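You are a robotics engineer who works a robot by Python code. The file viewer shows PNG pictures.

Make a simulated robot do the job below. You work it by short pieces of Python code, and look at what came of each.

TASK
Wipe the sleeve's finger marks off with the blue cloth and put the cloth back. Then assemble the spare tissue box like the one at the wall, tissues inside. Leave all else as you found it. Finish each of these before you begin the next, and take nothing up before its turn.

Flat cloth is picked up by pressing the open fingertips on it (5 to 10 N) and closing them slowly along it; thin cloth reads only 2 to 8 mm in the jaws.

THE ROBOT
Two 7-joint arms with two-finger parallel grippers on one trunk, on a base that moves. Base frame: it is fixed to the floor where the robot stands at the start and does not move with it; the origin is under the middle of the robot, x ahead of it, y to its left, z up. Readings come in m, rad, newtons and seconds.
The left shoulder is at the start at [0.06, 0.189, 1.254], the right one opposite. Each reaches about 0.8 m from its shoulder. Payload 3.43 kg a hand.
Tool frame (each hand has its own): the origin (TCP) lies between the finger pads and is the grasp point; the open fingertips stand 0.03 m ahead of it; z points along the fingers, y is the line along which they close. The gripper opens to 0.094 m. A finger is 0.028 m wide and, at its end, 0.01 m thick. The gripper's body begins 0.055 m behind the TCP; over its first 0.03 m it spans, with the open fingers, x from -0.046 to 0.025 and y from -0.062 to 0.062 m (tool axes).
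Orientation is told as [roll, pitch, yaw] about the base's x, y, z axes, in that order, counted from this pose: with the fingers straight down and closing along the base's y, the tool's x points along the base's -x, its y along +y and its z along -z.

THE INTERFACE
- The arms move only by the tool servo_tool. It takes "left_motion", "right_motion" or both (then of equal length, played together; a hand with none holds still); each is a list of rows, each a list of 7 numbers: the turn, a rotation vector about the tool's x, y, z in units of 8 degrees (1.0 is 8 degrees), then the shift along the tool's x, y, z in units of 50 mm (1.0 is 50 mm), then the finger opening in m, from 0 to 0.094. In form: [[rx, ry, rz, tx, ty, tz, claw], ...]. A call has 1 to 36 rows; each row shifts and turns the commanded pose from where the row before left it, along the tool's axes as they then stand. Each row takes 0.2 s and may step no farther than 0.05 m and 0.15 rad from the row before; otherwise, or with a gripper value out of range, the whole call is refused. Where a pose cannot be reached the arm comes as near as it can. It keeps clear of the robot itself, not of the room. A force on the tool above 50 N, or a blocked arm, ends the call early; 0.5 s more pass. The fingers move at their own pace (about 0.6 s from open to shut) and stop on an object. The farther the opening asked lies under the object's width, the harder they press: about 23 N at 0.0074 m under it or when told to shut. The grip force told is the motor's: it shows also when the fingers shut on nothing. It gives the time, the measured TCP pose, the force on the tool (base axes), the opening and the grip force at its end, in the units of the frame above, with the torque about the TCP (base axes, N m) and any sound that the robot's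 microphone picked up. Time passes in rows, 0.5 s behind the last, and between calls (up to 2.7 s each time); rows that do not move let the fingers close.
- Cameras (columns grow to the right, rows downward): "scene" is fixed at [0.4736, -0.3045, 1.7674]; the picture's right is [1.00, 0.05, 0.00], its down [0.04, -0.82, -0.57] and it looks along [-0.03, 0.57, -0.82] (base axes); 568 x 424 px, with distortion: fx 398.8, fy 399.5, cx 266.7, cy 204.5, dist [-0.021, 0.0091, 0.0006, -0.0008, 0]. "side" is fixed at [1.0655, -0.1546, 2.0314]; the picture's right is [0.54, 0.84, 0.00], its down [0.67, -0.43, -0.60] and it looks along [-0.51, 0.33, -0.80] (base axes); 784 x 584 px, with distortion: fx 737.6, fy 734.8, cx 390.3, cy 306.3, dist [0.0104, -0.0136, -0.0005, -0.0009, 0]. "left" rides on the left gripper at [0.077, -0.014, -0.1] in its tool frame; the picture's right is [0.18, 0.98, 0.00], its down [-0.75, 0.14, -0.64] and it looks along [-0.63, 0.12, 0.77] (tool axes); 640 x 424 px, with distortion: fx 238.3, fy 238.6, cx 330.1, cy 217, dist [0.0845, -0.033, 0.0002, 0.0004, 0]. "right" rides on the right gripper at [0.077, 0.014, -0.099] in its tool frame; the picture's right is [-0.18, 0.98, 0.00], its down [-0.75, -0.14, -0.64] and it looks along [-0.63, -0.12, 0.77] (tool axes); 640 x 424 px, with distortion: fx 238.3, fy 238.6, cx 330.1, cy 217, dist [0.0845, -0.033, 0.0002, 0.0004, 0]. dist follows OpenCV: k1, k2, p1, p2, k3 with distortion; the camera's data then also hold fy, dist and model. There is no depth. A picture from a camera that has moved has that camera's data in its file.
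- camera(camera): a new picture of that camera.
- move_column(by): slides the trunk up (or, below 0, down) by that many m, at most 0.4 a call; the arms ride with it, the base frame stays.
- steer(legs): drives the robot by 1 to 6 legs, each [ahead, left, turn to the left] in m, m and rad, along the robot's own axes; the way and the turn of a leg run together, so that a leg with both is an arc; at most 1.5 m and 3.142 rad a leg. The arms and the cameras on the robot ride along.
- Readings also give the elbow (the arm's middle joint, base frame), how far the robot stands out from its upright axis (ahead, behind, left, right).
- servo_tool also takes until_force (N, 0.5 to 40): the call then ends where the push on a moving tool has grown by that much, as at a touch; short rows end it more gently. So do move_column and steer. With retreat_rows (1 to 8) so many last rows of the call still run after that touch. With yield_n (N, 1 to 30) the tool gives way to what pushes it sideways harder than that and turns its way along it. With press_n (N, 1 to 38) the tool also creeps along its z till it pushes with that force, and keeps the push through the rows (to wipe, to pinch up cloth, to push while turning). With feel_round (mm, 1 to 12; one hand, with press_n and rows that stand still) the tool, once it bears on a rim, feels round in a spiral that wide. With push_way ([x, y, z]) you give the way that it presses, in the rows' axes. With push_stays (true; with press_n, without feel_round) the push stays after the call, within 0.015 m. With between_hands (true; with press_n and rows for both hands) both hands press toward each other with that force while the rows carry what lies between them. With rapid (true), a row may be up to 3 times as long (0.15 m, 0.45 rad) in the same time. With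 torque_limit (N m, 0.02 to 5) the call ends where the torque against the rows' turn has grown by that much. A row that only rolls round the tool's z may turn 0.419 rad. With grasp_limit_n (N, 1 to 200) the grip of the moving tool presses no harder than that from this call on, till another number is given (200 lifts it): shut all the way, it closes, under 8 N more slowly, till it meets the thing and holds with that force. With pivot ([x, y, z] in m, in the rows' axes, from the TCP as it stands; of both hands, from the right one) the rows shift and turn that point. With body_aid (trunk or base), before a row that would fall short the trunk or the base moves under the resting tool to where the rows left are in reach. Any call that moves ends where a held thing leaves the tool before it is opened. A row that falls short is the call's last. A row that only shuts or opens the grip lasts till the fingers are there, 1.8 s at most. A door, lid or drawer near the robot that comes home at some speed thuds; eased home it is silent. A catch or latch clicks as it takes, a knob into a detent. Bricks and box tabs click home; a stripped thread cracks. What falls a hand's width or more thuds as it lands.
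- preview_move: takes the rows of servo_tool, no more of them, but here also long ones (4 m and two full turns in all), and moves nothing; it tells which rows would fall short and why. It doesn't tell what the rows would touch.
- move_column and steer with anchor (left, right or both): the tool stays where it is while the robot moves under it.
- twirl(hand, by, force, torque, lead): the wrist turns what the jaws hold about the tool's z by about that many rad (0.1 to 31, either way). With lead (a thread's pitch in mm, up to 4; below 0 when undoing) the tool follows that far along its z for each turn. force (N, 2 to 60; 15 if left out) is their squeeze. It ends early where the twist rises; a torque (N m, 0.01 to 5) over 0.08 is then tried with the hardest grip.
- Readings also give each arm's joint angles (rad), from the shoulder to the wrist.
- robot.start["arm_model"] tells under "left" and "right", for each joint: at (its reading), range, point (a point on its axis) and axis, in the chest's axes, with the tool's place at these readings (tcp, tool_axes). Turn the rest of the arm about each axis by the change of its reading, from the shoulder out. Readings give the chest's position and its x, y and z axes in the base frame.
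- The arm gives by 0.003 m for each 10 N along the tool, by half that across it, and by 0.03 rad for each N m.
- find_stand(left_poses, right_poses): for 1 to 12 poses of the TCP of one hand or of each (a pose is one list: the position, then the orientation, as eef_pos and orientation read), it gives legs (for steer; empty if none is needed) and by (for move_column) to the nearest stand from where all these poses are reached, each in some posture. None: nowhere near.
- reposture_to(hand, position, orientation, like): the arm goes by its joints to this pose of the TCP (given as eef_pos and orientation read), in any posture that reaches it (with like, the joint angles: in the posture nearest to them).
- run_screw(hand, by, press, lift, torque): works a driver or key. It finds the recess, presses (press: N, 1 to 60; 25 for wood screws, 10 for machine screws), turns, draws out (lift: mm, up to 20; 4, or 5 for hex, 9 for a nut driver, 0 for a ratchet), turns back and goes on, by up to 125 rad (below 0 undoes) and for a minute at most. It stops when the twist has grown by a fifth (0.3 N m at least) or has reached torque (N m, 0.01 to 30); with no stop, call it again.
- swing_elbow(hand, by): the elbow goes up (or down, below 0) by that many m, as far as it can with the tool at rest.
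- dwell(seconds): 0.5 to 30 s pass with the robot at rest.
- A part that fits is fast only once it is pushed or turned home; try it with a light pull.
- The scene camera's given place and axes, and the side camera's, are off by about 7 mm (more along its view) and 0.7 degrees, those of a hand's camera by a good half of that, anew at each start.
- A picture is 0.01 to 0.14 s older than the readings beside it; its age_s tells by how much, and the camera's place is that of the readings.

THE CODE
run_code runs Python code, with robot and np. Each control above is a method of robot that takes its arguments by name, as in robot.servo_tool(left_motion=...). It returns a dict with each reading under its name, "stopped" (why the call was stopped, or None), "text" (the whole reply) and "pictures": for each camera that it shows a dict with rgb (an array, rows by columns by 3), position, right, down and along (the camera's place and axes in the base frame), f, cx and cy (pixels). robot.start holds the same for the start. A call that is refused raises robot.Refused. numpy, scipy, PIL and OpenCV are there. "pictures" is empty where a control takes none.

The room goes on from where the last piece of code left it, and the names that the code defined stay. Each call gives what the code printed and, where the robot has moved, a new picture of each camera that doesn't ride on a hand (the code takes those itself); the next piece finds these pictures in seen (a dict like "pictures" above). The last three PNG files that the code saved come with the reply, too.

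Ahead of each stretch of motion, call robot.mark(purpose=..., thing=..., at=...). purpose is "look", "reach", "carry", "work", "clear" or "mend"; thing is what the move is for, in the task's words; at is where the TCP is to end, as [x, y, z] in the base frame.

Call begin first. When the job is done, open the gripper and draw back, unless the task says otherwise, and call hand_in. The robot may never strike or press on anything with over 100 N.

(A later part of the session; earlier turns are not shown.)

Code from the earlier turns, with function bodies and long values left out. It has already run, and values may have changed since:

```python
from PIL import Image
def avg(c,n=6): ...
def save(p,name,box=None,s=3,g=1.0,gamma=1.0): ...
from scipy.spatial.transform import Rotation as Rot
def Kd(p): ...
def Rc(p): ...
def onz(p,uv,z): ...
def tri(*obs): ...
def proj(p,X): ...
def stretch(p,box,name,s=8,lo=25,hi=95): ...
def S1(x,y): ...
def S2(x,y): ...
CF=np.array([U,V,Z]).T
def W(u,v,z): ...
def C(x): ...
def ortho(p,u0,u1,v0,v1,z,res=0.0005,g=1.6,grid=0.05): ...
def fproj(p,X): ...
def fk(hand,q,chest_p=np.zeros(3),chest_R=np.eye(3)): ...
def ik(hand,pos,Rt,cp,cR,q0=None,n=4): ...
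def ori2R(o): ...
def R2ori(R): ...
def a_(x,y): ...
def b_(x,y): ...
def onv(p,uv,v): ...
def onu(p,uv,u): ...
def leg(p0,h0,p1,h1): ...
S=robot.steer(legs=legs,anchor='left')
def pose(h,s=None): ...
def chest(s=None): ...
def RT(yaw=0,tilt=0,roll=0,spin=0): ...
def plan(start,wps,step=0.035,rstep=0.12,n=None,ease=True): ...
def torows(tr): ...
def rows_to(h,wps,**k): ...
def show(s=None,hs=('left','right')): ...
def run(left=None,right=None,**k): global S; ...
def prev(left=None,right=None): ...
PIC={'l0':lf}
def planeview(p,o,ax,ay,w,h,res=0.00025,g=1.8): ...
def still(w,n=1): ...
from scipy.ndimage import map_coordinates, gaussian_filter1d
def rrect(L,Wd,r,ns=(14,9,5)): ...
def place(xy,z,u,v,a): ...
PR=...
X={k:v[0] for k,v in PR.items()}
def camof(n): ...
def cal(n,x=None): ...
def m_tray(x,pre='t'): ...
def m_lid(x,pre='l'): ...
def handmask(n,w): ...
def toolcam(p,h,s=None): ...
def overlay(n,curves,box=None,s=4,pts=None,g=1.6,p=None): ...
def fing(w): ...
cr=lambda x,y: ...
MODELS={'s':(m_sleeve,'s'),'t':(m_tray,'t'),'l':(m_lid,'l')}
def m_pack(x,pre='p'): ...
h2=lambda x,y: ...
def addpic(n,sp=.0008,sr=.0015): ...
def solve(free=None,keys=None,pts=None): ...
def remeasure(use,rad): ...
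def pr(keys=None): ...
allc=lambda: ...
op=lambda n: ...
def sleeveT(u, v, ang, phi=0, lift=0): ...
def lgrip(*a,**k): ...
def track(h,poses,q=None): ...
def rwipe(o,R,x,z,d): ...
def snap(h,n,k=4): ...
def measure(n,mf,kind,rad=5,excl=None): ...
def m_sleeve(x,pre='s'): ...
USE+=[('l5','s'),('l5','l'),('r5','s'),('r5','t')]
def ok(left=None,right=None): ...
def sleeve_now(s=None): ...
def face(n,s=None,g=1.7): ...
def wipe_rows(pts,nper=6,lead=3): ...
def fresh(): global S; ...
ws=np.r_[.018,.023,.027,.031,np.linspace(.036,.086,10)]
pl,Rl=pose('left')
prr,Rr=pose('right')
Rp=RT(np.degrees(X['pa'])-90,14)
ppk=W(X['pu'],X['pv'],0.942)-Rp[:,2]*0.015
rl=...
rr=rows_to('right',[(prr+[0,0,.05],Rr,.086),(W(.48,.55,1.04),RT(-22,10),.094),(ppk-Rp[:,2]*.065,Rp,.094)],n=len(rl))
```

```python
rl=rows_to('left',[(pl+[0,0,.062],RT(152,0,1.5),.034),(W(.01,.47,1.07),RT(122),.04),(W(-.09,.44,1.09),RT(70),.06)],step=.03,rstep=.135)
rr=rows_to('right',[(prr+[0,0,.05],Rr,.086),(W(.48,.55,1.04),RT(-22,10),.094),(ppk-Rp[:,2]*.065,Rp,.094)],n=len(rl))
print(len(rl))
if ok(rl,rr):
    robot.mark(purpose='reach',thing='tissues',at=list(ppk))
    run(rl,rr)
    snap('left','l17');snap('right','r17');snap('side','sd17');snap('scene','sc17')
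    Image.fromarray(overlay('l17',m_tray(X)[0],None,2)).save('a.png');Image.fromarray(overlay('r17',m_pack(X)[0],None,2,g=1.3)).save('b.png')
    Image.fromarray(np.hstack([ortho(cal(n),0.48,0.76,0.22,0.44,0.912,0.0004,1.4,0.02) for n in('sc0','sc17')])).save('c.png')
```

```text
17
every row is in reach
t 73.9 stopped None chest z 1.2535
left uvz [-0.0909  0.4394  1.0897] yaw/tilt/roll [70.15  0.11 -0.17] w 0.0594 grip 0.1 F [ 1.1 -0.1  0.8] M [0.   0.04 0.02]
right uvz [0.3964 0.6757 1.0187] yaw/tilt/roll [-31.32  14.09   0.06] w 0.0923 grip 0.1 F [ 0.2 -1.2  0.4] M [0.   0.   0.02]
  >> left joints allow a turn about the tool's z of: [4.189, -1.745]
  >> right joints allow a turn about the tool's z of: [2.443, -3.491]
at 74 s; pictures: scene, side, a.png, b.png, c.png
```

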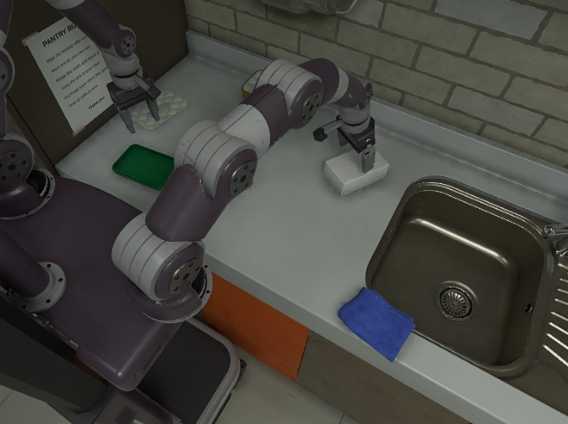

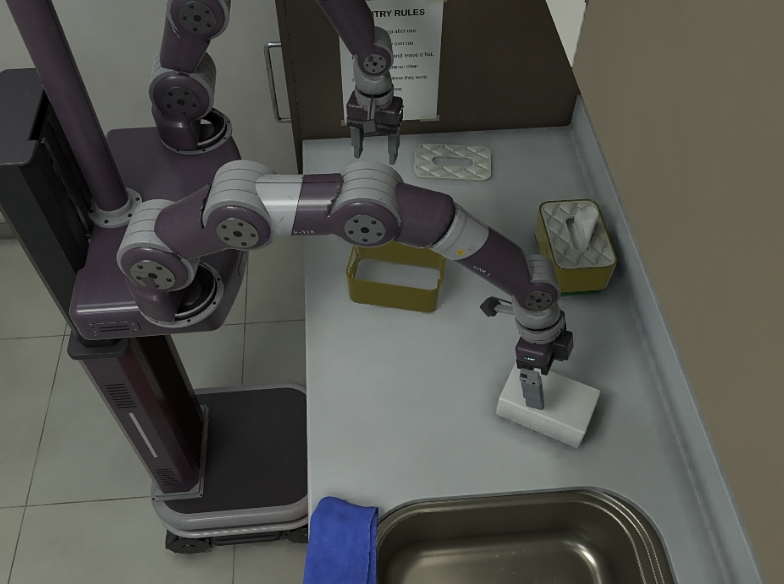

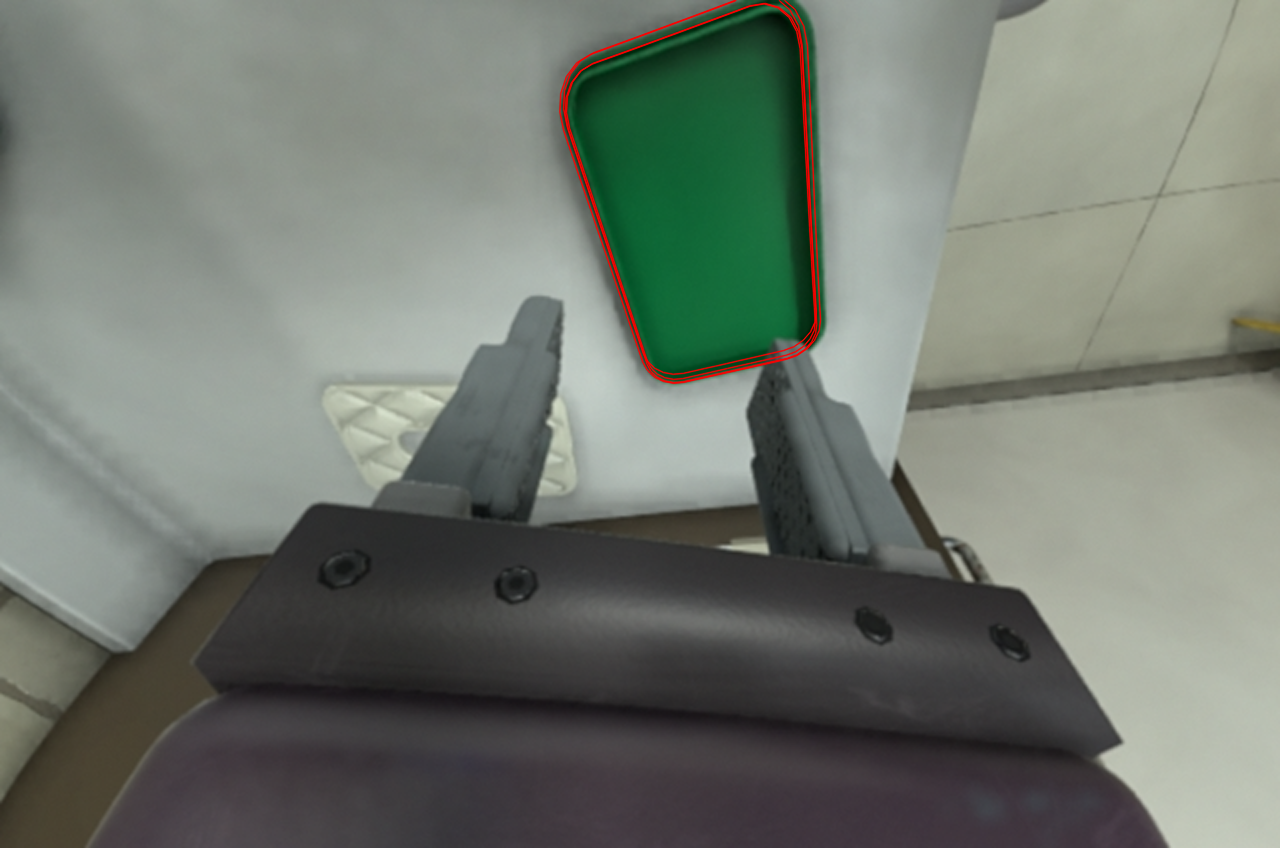

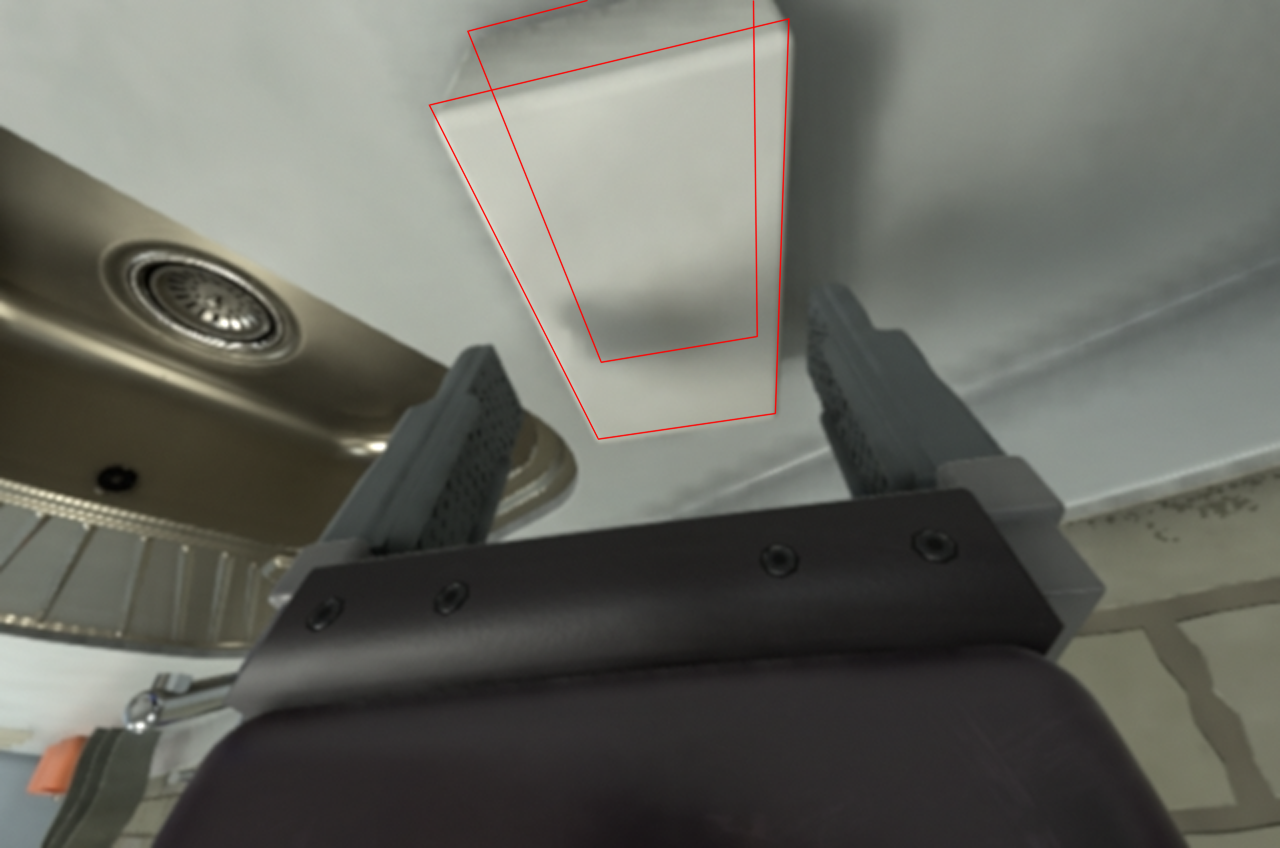

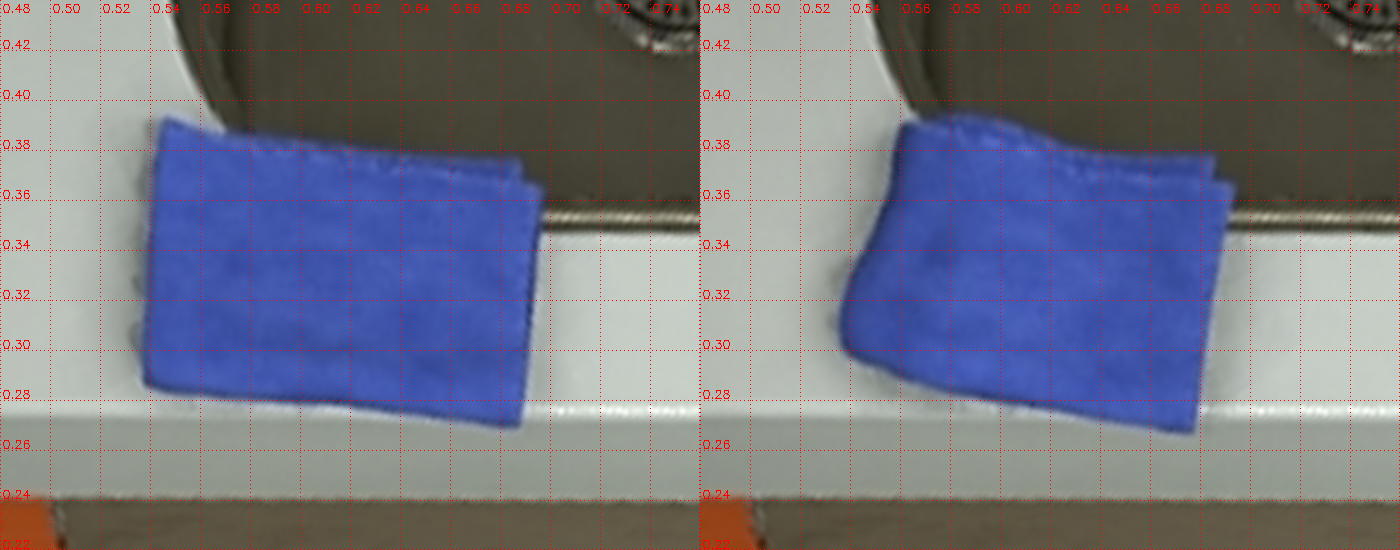

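```python
PR['ttap']=(0.001,0.002);X['ttap']=.001
def m_tray(x,pre='t'):
    f=lambda d:rrect(x['tL']-2*d,x['tW']-2*d,x['sr']-x['stap']-d);q=(x[pre+'u'],x[pre+'v'],x[pre+'a']);z=x['zc']
    return [place(f(x['ttap']),z,*q),place(f(0),z+x['th1'],*q),place(f(x['tin']),z+x['th1'],*q),place(f(x['tin']),z+x['th2'],*q)],True
MODELS['t']=(m_tray,'t')
PR.update({'s2u':(.105,.01),'s2v':(.465,.01),'s2a':(np.radians(254.5),.05)})
for k in PR: X.setdefault(k,PR[k][0])
MODELS['s2']=(lambda x:m_sleeve(x,'s2'),'s')
USE+=[('l17','t'),('l15','t'),('r13','t'),('sd17','s2'),('l15','s2')]
for rad in[7,4,3,2]:
    remeasure(USE,rad);rep,SG=solve()
rep();pr()
Image.fromarray(np.vstack([overlay('l15',m_tray(X)[0],(0,160,280,325),5,op('l15')),overlay('l15',[],(0,160,280,325),5,g=2)])).save('a.png')
Image.fromarray(np.hstack([overlay('l17',m_tray(X)[0],(270,0,425,200),5,op('l17')),overlay('l17',[],(270,0,425,200),5,g=2)])).save('b.png')
a=np.clip((PIC['r17']['rgb']-80)*3,0,255);save(a,'c.png',(200,0,420,235),5)
```

```text
sc0 s 99 med 0.18; sd0 s 108 med 0.21; l0 s 93 med 0.16; l2 s 69 med 0.14; r1 s 13 med 0.14; sc0 t 100 med 0.09; sd0 t 74 med 0.15; l0 t 10 med 0.13; r1 t 44 med 0.19; sc2 l 88 med 0.26; sd2 l 129 med 0.17; l0 l 23 med 0.28; l2 l 43 med 0.37; l5 s 72 med 0.16; l5 l 62 med 0.29; r5 s 53 med 0.16; r5 t 29 med 0.12; l17 t 61 med 0.18; l15 t 14 med 0.13; sd17 s2 93 med 0.27; l15 s2 41 med 0.27; 
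 lT [ 0.6 -0.9  0.4  1.4 -0.4 -1.  -0.6  0.7]
 rT [-0.2 -0.9  0.7  0.9 -0.2 -0.3 -0.1  0.6]
pts [0.1 0.1 0.1 0.6 0.9 0.4 0.2 0.3 0.5 0.2 0.3 0.5 0.3 0.8 1.1 0.5 0.6 0.5]
{'zc': (0.9008, 0.0007), 'sL': (0.1797, 0.0005), 'sW': (0.12, 0.0003), 'sr': (0.0227, 0.0003), 'st': (0.0031, 0.0001), 'sh': (0.0691, 0.0003), 'su': (-0.0237, 0.0005), 'sv': (0.6477, 0.0005), 'sa': (1.5452, 0.0025), 'tu': (-0.1065, 0.0006), 'tv': (0.4145, 0.0005), 'ta': (0.1073, 0.0033), 'th1': (0.0129, 0.0006), 'th2': (0.0176, 0.0008), 'tin': (0.0034, 0.0005), 'tL': (0.1741, 0.0007), 'tW': (0.1145, 0.0004), 'lu': (-0.2372, 0.0007), 'lv': (0.6205, 0.0007), 'la': (1.4036, 0.0048), 'lL': (0.1711, 0.0006), 'lW': (0.1107, 0.0006), 'lr': (0.02, 0.0008), 'lh': (0.0023, 0.0004), 'kL': (0.0923, 0.0007), 'kW': (0.0325, 0.0006), 'scenep0': (-0.0014, 0.0033), 'scener0': (0.0108, 0.0024), 'scenep1': (0.0022, 0.0027), 'scener1': (0.0041, 0.0027), 'scenep2': (0.0031, 0.0025), 'scener2': (0.0007, 0.0019), 'sidep0': (-0.0021, 0.003), 'sider0': (-0.0011, 0.0017), 'sidep1': (-0.0037, 0.0026), 'sider1': (0.0065, 0.002), 'sidep2': (0.0045, 0.0029), 'sider2': (0.0027, 0.002), 'leftp0': (-0.0002, 0.0004), 'leftr0': (0.0016, 0.0016), 'leftp1': (-0.001, 0.0004), 'leftr1': (-0.0003, 0.0016), 'leftp2': (0.0069, 0.0005), 'leftr2': (-0.0068, 0.0016), 'rightp0': (0.002, 0.0006), 'rightr0': (0.0003, 0.0024), 'rightp1': (0.0006, 0.0006), 'rightr1': (0.0033, 0.0021), 'rightp2': (0.0015, 0.0005), 'rightr2': (-0.0007, 0.0017), 'pu': (0.4063, 0.0009), 'pv': (0.6915, 0.0009), 'pa': (1.0267, 0.0041), 'pL': (0.1477, 0.0007), 'pW': (0.0887, 0.0007), 'pH': (0.0541, 0.0006), 'stap': (0.0022, 0.0001), 'ttap': (0.0026, 0.0004), 's2u': (0.1047, 0.0005), 's2v': (0.4611, 0.0005), 's2a': (4.4435, 0.0037)}
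at 74 s; pictures: a.png, b.png, c.png
```

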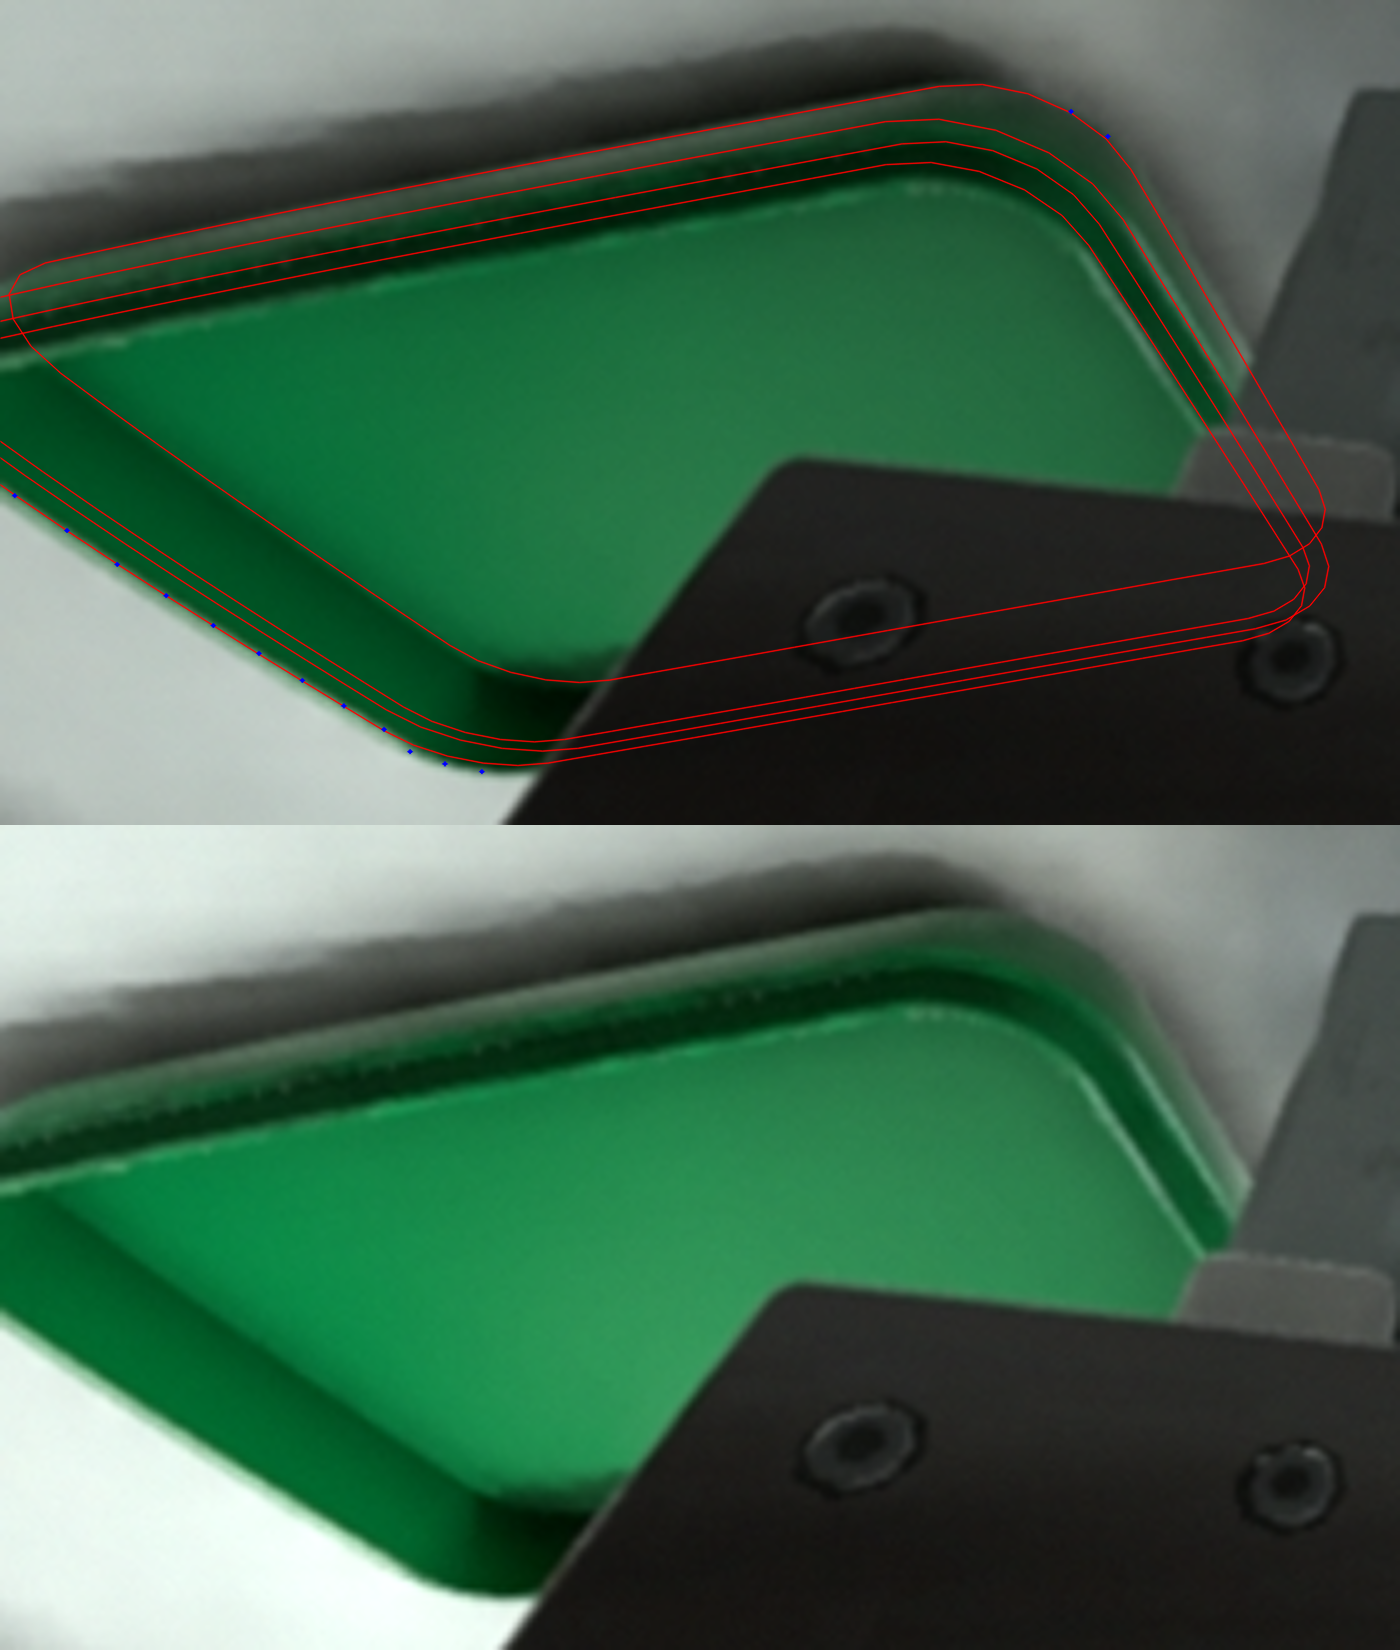

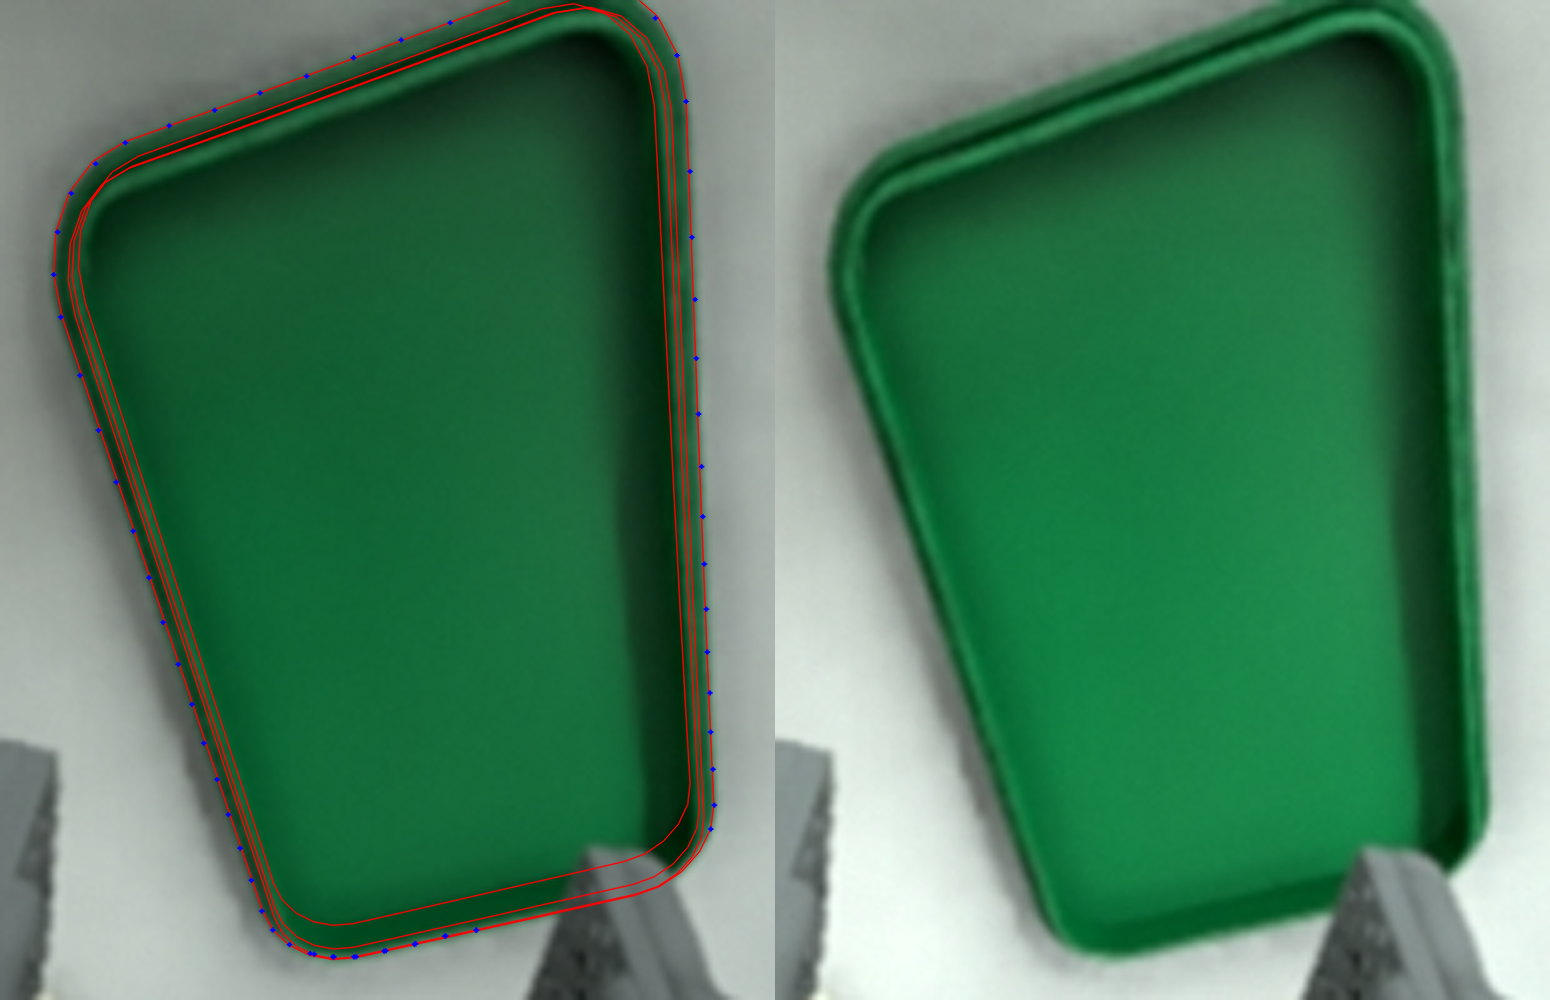

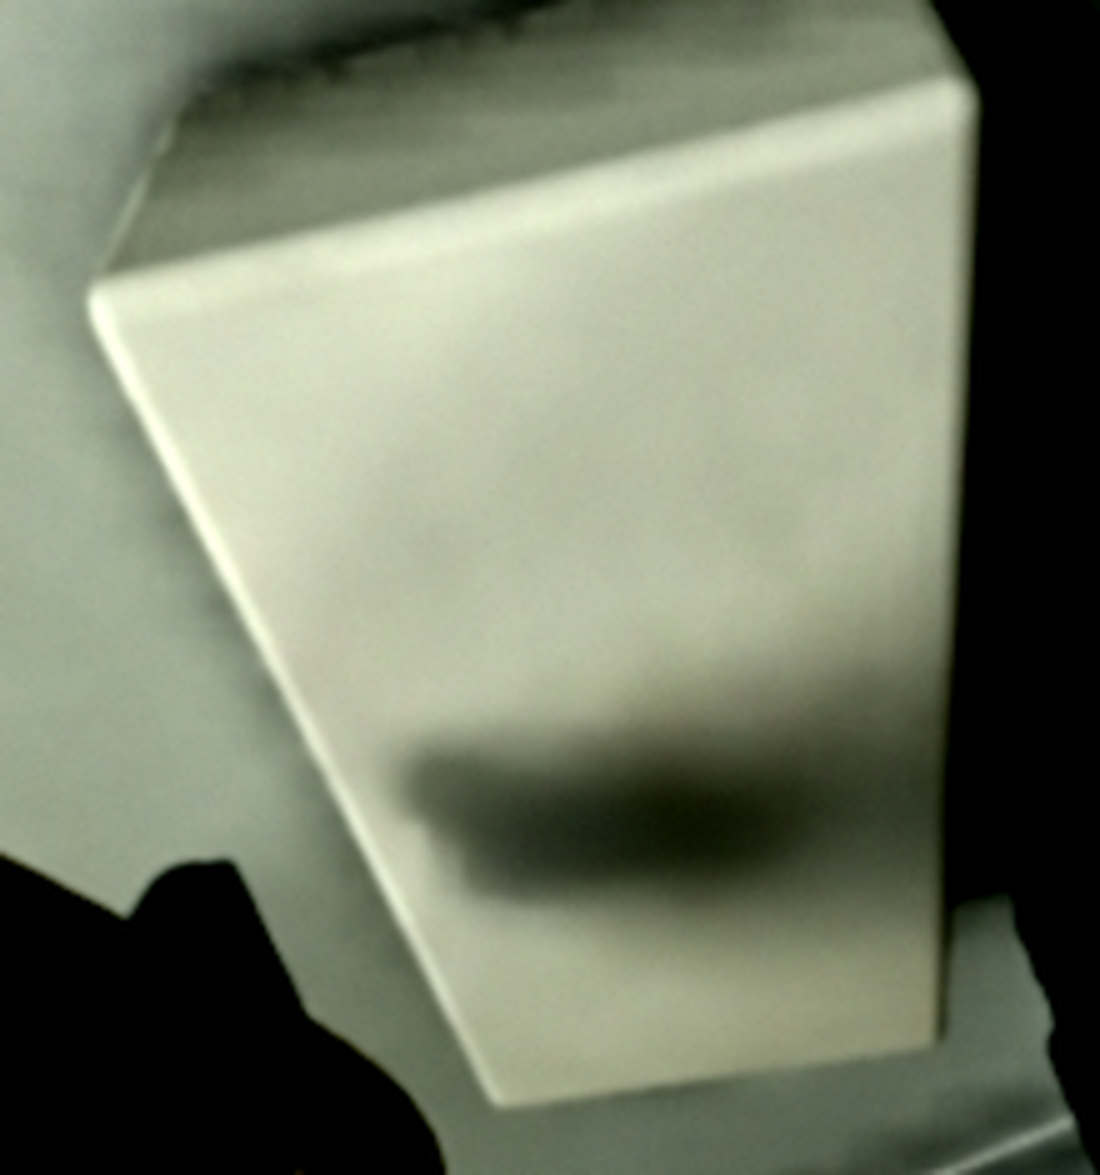

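```python
def toolpose(n):
    p=cal(n);t=cal(n[0]+'T');R=Rc(p)@Rc(t).T;U_,_,V_=np.linalg.svd(R);R=U_@V_
    return p['position']-R@t['position'],R
def edgepts(n,a,b,k=14,rad=5,sign=1,F=None):
    p=cal(n);F=p['rgb'].mean(2) if F is None else F;out=[]
    for t in np.linspace(.1,.9,k):
        e=fproj(p,a+(b-a)*t)[0];d=fproj(p,a+(b-a)*(t+.01))[0]-e;d/=np.linalg.norm(d);nr=np.array([d[1],-d[0]])
        ts=np.arange(-rad,rad+.01,.1);pr_=np.mean([map_coordinates(F,(e+o*d+ts[:,None]*nr)[:,::-1].T,order=1,mode='nearest') for o in(-1,0,1)],0)
        g=gaussian_filter1d(pr_,6,order=1);i=np.argmax(abs(g));out.append(e+ts[i]*nr)
    return np.array(out)
top=m_pack(X)[0][0];tp,tR=toolpose('r17');print(C(tp),C(pose('right')[0]))
for a,b in[(0,1),(3,2),(1,2)]:
    q=np.array([tR.T@(onz(cal('r17'),e,.9535)-tp) for e in edgepts('r17',top[a],top[b])]);print(np.polyfit(q[:,0],q[:,1],1),q[:,1].round(4),q[:,0].mean())
```

```text
[0.3972 0.6751 1.0208] [0.3964 0.6757 1.0187]
[0.0132 0.0461] [0.0465 0.0465 0.0465 0.0464 0.0464 0.0464 0.0464 0.0465 0.0463 0.046  0.0459 0.0452 0.0451 0.0449] -0.0030766055724030053
[-0.0022 -0.0458] [-0.0459 -0.046  -0.046  -0.0459 -0.0458 -0.0459 -0.0458 -0.0458 -0.0458 -0.0458 -0.0457 -0.0458 -0.0457 -0.0458] -0.0037036115028552413
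[-34.737   -2.7622] [ 0.037   0.0314  0.0258  0.0202  0.0146  0.0091  0.0035 -0.0021 -0.0077 -0.0133 -0.0189 -0.0245 -0.0301 -0.0357] -0.07953568243402666
at 74 s; pictures: none, as the robot has not moved
```

```python
robot.mark(purpose='reach',thing='tissues',at=list(ppk))
run(right=[[0,0,0,0,0,d/.05,w] for d,w in[(.004,.086),(.008,.086),(.008,.094),(.006,.094),(.003,.094)]])
snap('right','r18')
tp,tR=toolpose('r18');print(C(tp))
for a,b in[(0,1),(3,2)]:
    q=np.array([tR.T@(onz(cal('r18'),e,.9535)-tp) for e in edgepts('r18',top[a],top[b])]);print(q[:,0].round(3),q[:,1].round(4))
save(PIC['r18'],'a.png',(160,0,500,280),4,1.4)
```

```text
t 75.2 stopped None chest z 1.2535
left uvz [-0.0907  0.4395  1.0897] yaw/tilt/roll [70.15  0.11 -0.17] w 0.0594 grip 0.0 F [ 0.8  0.2 -0.9] M [ 0.04 -0.   -0.01]
right uvz [0.3997 0.6818 0.99  ] yaw/tilt/roll [-31.32  13.92  -0.06] w 0.0938 grip 0.1 F [ 0.7 -0.4 -0.3] M [-0.01  0.03 -0.06]
  >> right joints allow a turn about the tool's z of: [2.443, -3.491]
[0.3973 0.683  0.991 ]
[ 0.054  0.045  0.036  0.027  0.018  0.009  0.    -0.009 -0.018 -0.027 -0.036 -0.045 -0.053 -0.062] [0.043  0.0431 0.0433 0.0434 0.0435 0.0437 0.0439 0.044  0.044  0.0441 0.0436 0.0434 0.0435 0.0435]
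[ 0.055  0.046  0.037  0.028  0.019  0.008  0.001 -0.008 -0.016 -0.026 -0.035 -0.043 -0.052 -0.061] [-0.0468 -0.0468 -0.0467 -0.0467 -0.0465 -0.0507 -0.0463 -0.0462 -0.0458 -0.0466 -0.0467 -0.0465 -0.0465 -0.0465]
at 75 s; pictures: scene, side, a.png
```

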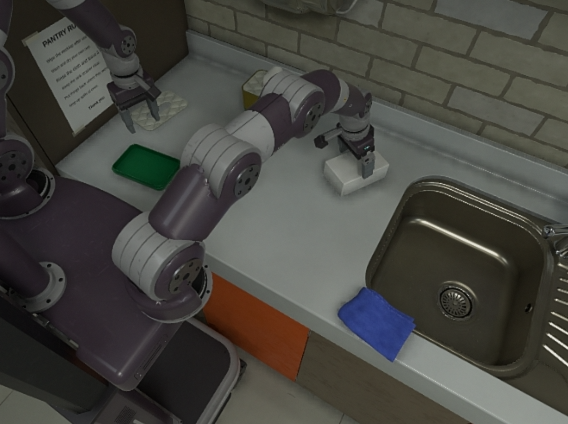

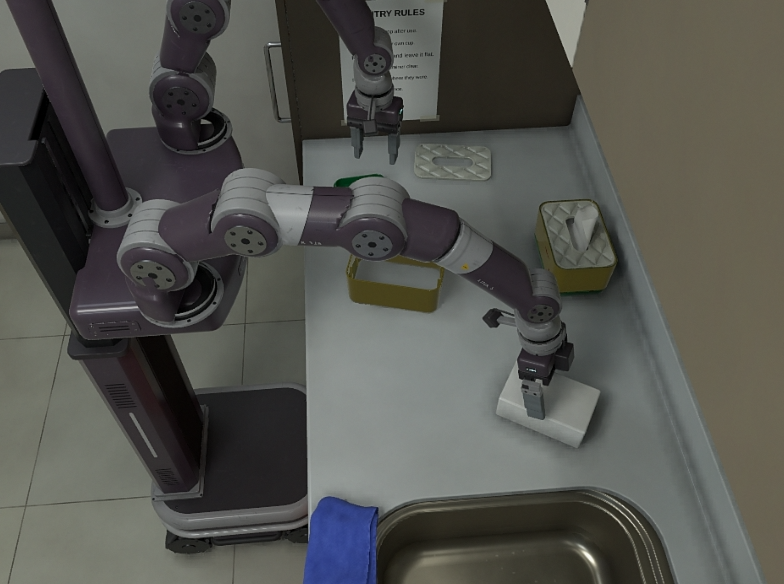

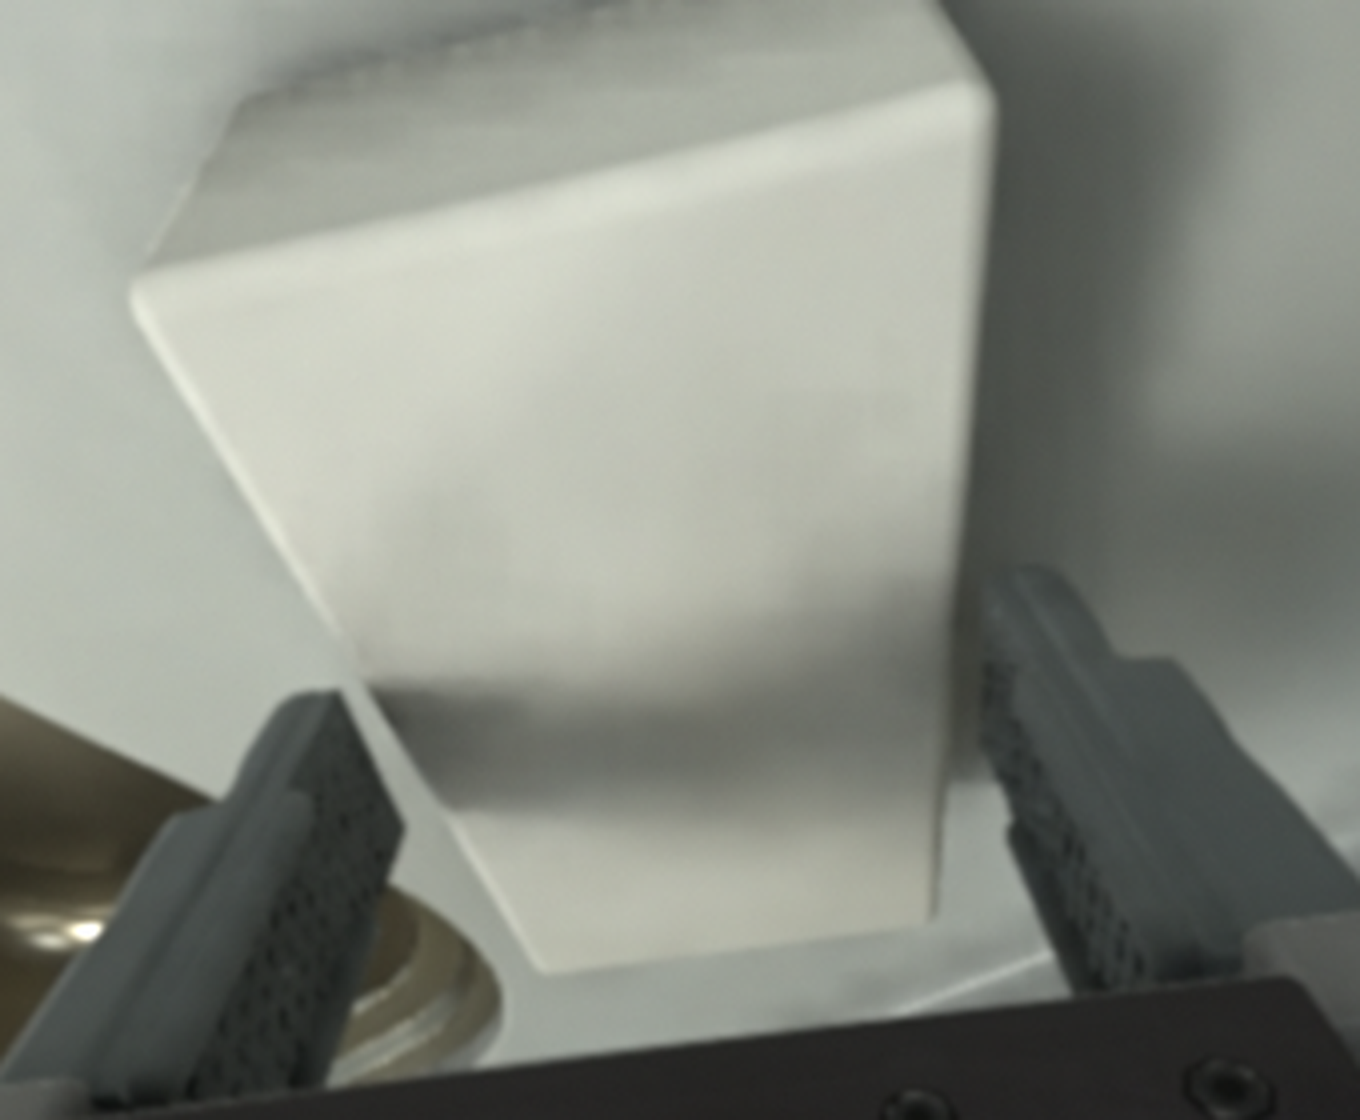

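```python
def tr_(x=0,y=0,z=0,w=0.094,rx=0,ry=0,rz=0): return [rx/8,ry/8,rz/8,float(x/.05),float(y/.05),float(z/.05),float(w)]
run(right=[tr_(0,-.0012,.0005),tr_(z=.002)]+[tr_(z=.003)]*2+[tr_(z=.005)]*5,until_force=3.5)
if not S['stopped']:
    run(right=still(0.08,2),grasp_limit_n=12)
save(snap('right','r19'),'a.png',None,2,1.4)
```

```text
t 77.6 stopped stopped in row 9 (right hand): the force on the tool changed by as much as was asked; the commanded pose now lies on the row's line, as far along as the tool got chest z 1.2534
left uvz [-0.0908  0.4397  1.0897] yaw/tilt/roll [70.15  0.11 -0.17] w 0.0594 grip 0.1 F [-0.3  0.3 -0.1] M [-0.01 -0.03 -0.01]
right uvz [0.4035 0.6862 0.9654] yaw/tilt/roll [-31.32  13.92   0.06] w 0.0938 grip 0.1 F [-0.3  1.3  1. ] M [0.03 0.01 0.  ]
  >> right joints allow a turn about the tool's z of: [2.443, -3.491]
  >> stopped in row 9 (right hand): the force on the tool changed by as much as was asked; the commanded pose now lies on the row's line, as far along as the tool got
at 78 s; pictures: scene, side, a.png
```

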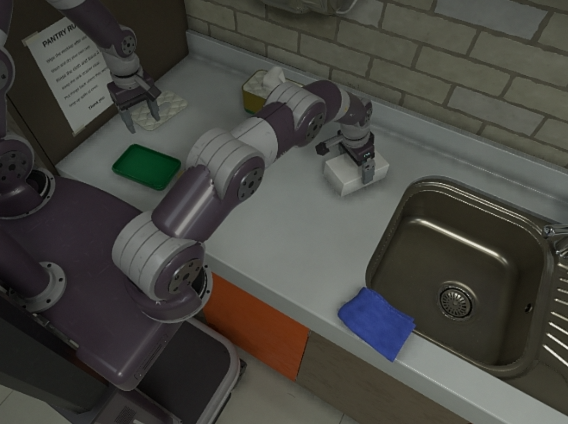

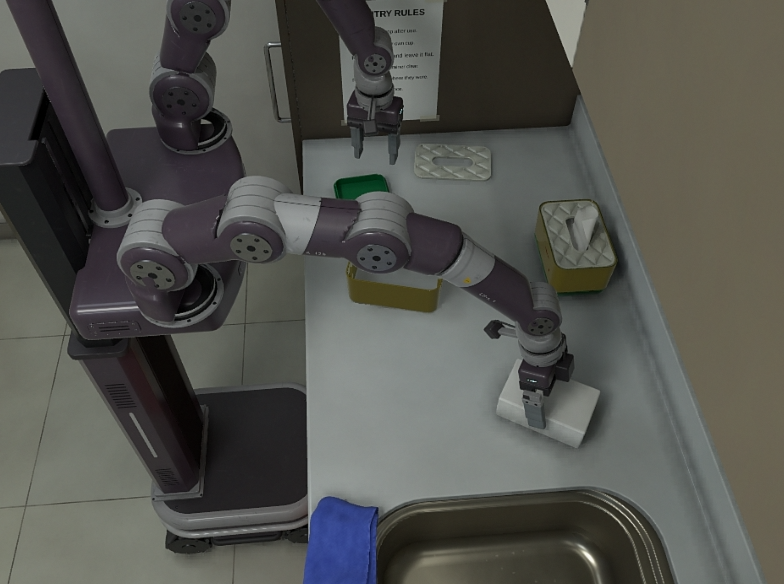

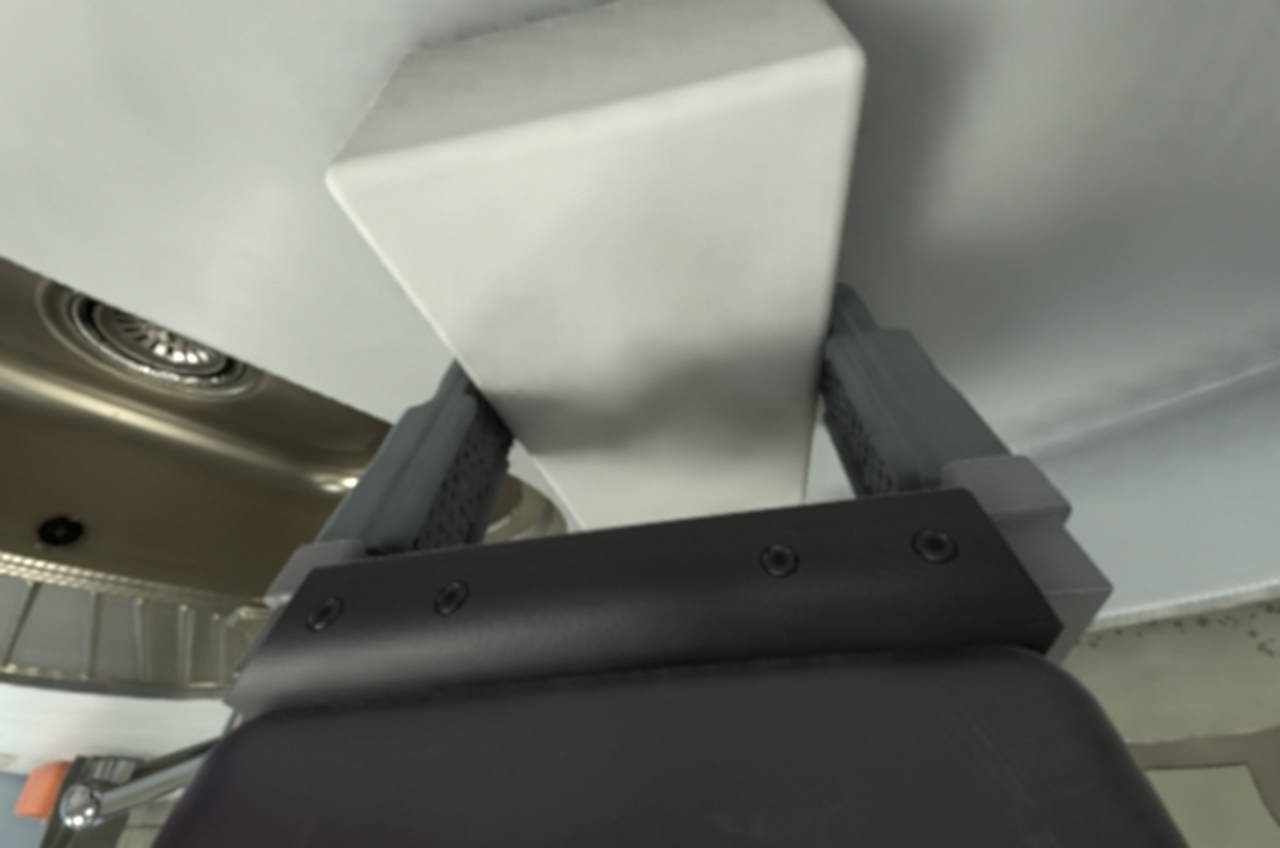

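```python
run(right=[tr_(z=-.001,w=.094),tr_(w=.078)],grasp_limit_n=15)
save(snap('right','r20'),'a.png',None,2,1.4)
tp,tR=toolpose('r20');print(C(tp))
for a,b in[(0,1),(3,2),(0,3)]:
    q=np.array([tR.T@(onz(cal('r20'),e,.9535)-tp) for e in edgepts('r20',top[a],top[b],rad=7)]);print(q[:,0].round(3),q[:,1].round(4))
p,R=pose('right')
Rpk=CF@Rot.from_euler('z',X['pa']).as_matrix();opk=W(X['pu'],X['pv'],X['zc'])
kp=Rpk.T@(p-opk);kR=Rpk.T@R;print(kp);kp[1]=0
def packgrip(u,v,z,ang):
    Rk=CF@Rot.from_euler('z',np.radians(ang)).as_matrix();return W(u,v,z)+Rk@kp,Rk@kR
ta=np.degrees(X['ta']);pa=np.degrees(X['pa'])
for ang in[ta,ta+180]:
    wr=[(p+[0,0,.045],R,.078),(*packgrip(.27,.58,1.0,pa+(ang-pa)*.25),.078),(*packgrip(-.03,.43,1.0,pa+(ang-pa)*.9),.078),(*packgrip(X['tu'],X['tv'],.975,ang),.078),(*packgrip(X['tu'],X['tv'],.935,ang),.078)]
    rr=rows_to('right',wr,step=.035);rl=rows_to('left',[(W(-.225,.59,1.12),RT(-9.5,5),.06)],n=16);rl+=still(.06,len(rr)-len(rl))
    print(ang,len(rr));ok(rl,rr)
```

```text
t 78.3 stopped None chest z 1.2535
left uvz [-0.0908  0.4396  1.0897] yaw/tilt/roll [70.15  0.11 -0.17] w 0.0594 grip 0.0 F [1.4 0.1 0.8] M [-0.02 -0.   -0.02]
right uvz [0.4043 0.6854 0.9659] yaw/tilt/roll [-31.32  13.92  -0.06] w 0.0915 grip 14.1 F [0.1 0.4 0. ] M [ 0.04 -0.09 -0.03]
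  >> right joints allow a turn about the tool's z of: [2.443, -3.491]
[0.4049 0.687  0.9674]
[ 0.056  0.047  0.038  0.029  0.02   0.011  0.002 -0.007 -0.015 -0.026 -0.034 -0.043 -0.052 -0.061] [0.0453 0.0453 0.0453 0.0452 0.0453 0.0453 0.0463 0.0452 0.0441 0.0481 0.0458 0.0458 0.0459 0.0461]
[ 0.055  0.046  0.036  0.027  0.018  0.009  0.    -0.009 -0.018 -0.026 -0.036 -0.045 -0.056 -0.065] [-0.046  -0.0472 -0.0473 -0.0474 -0.0475 -0.0475 -0.047  -0.0473 -0.0468 -0.045  -0.0473 -0.0472 -0.0494 -0.0495]
[0.07  0.071 0.071 0.071 0.072 0.072 0.072 0.072 0.072 0.071 0.072 0.071 0.071 0.072] [ 0.0369  0.031   0.0257  0.0201  0.0145  0.0091  0.0037 -0.0018 -0.0072 -0.0128 -0.0181 -0.0239 -0.0291 -0.0345]
[-0.0062 -0.0015  0.0651]
6.147348686987166 26
right hand would fall short: row 21, 22, 23 (row 21: joint 6 at its end (1 is at the shoulder); short by 0.016 m and 0.017 rad; no clear posture reaches the last pose from here; it does with the base 0.1 m ahead and 0.0 to the left; it does with the tool turned by [0.105, -0.244, 0.052] rad about the base axes; with body_aid the robot looks for a place from which the rows are in reach)
186.14734868698716 29
every row is in reach
at 78 s; pictures: scene, side, a.png
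```

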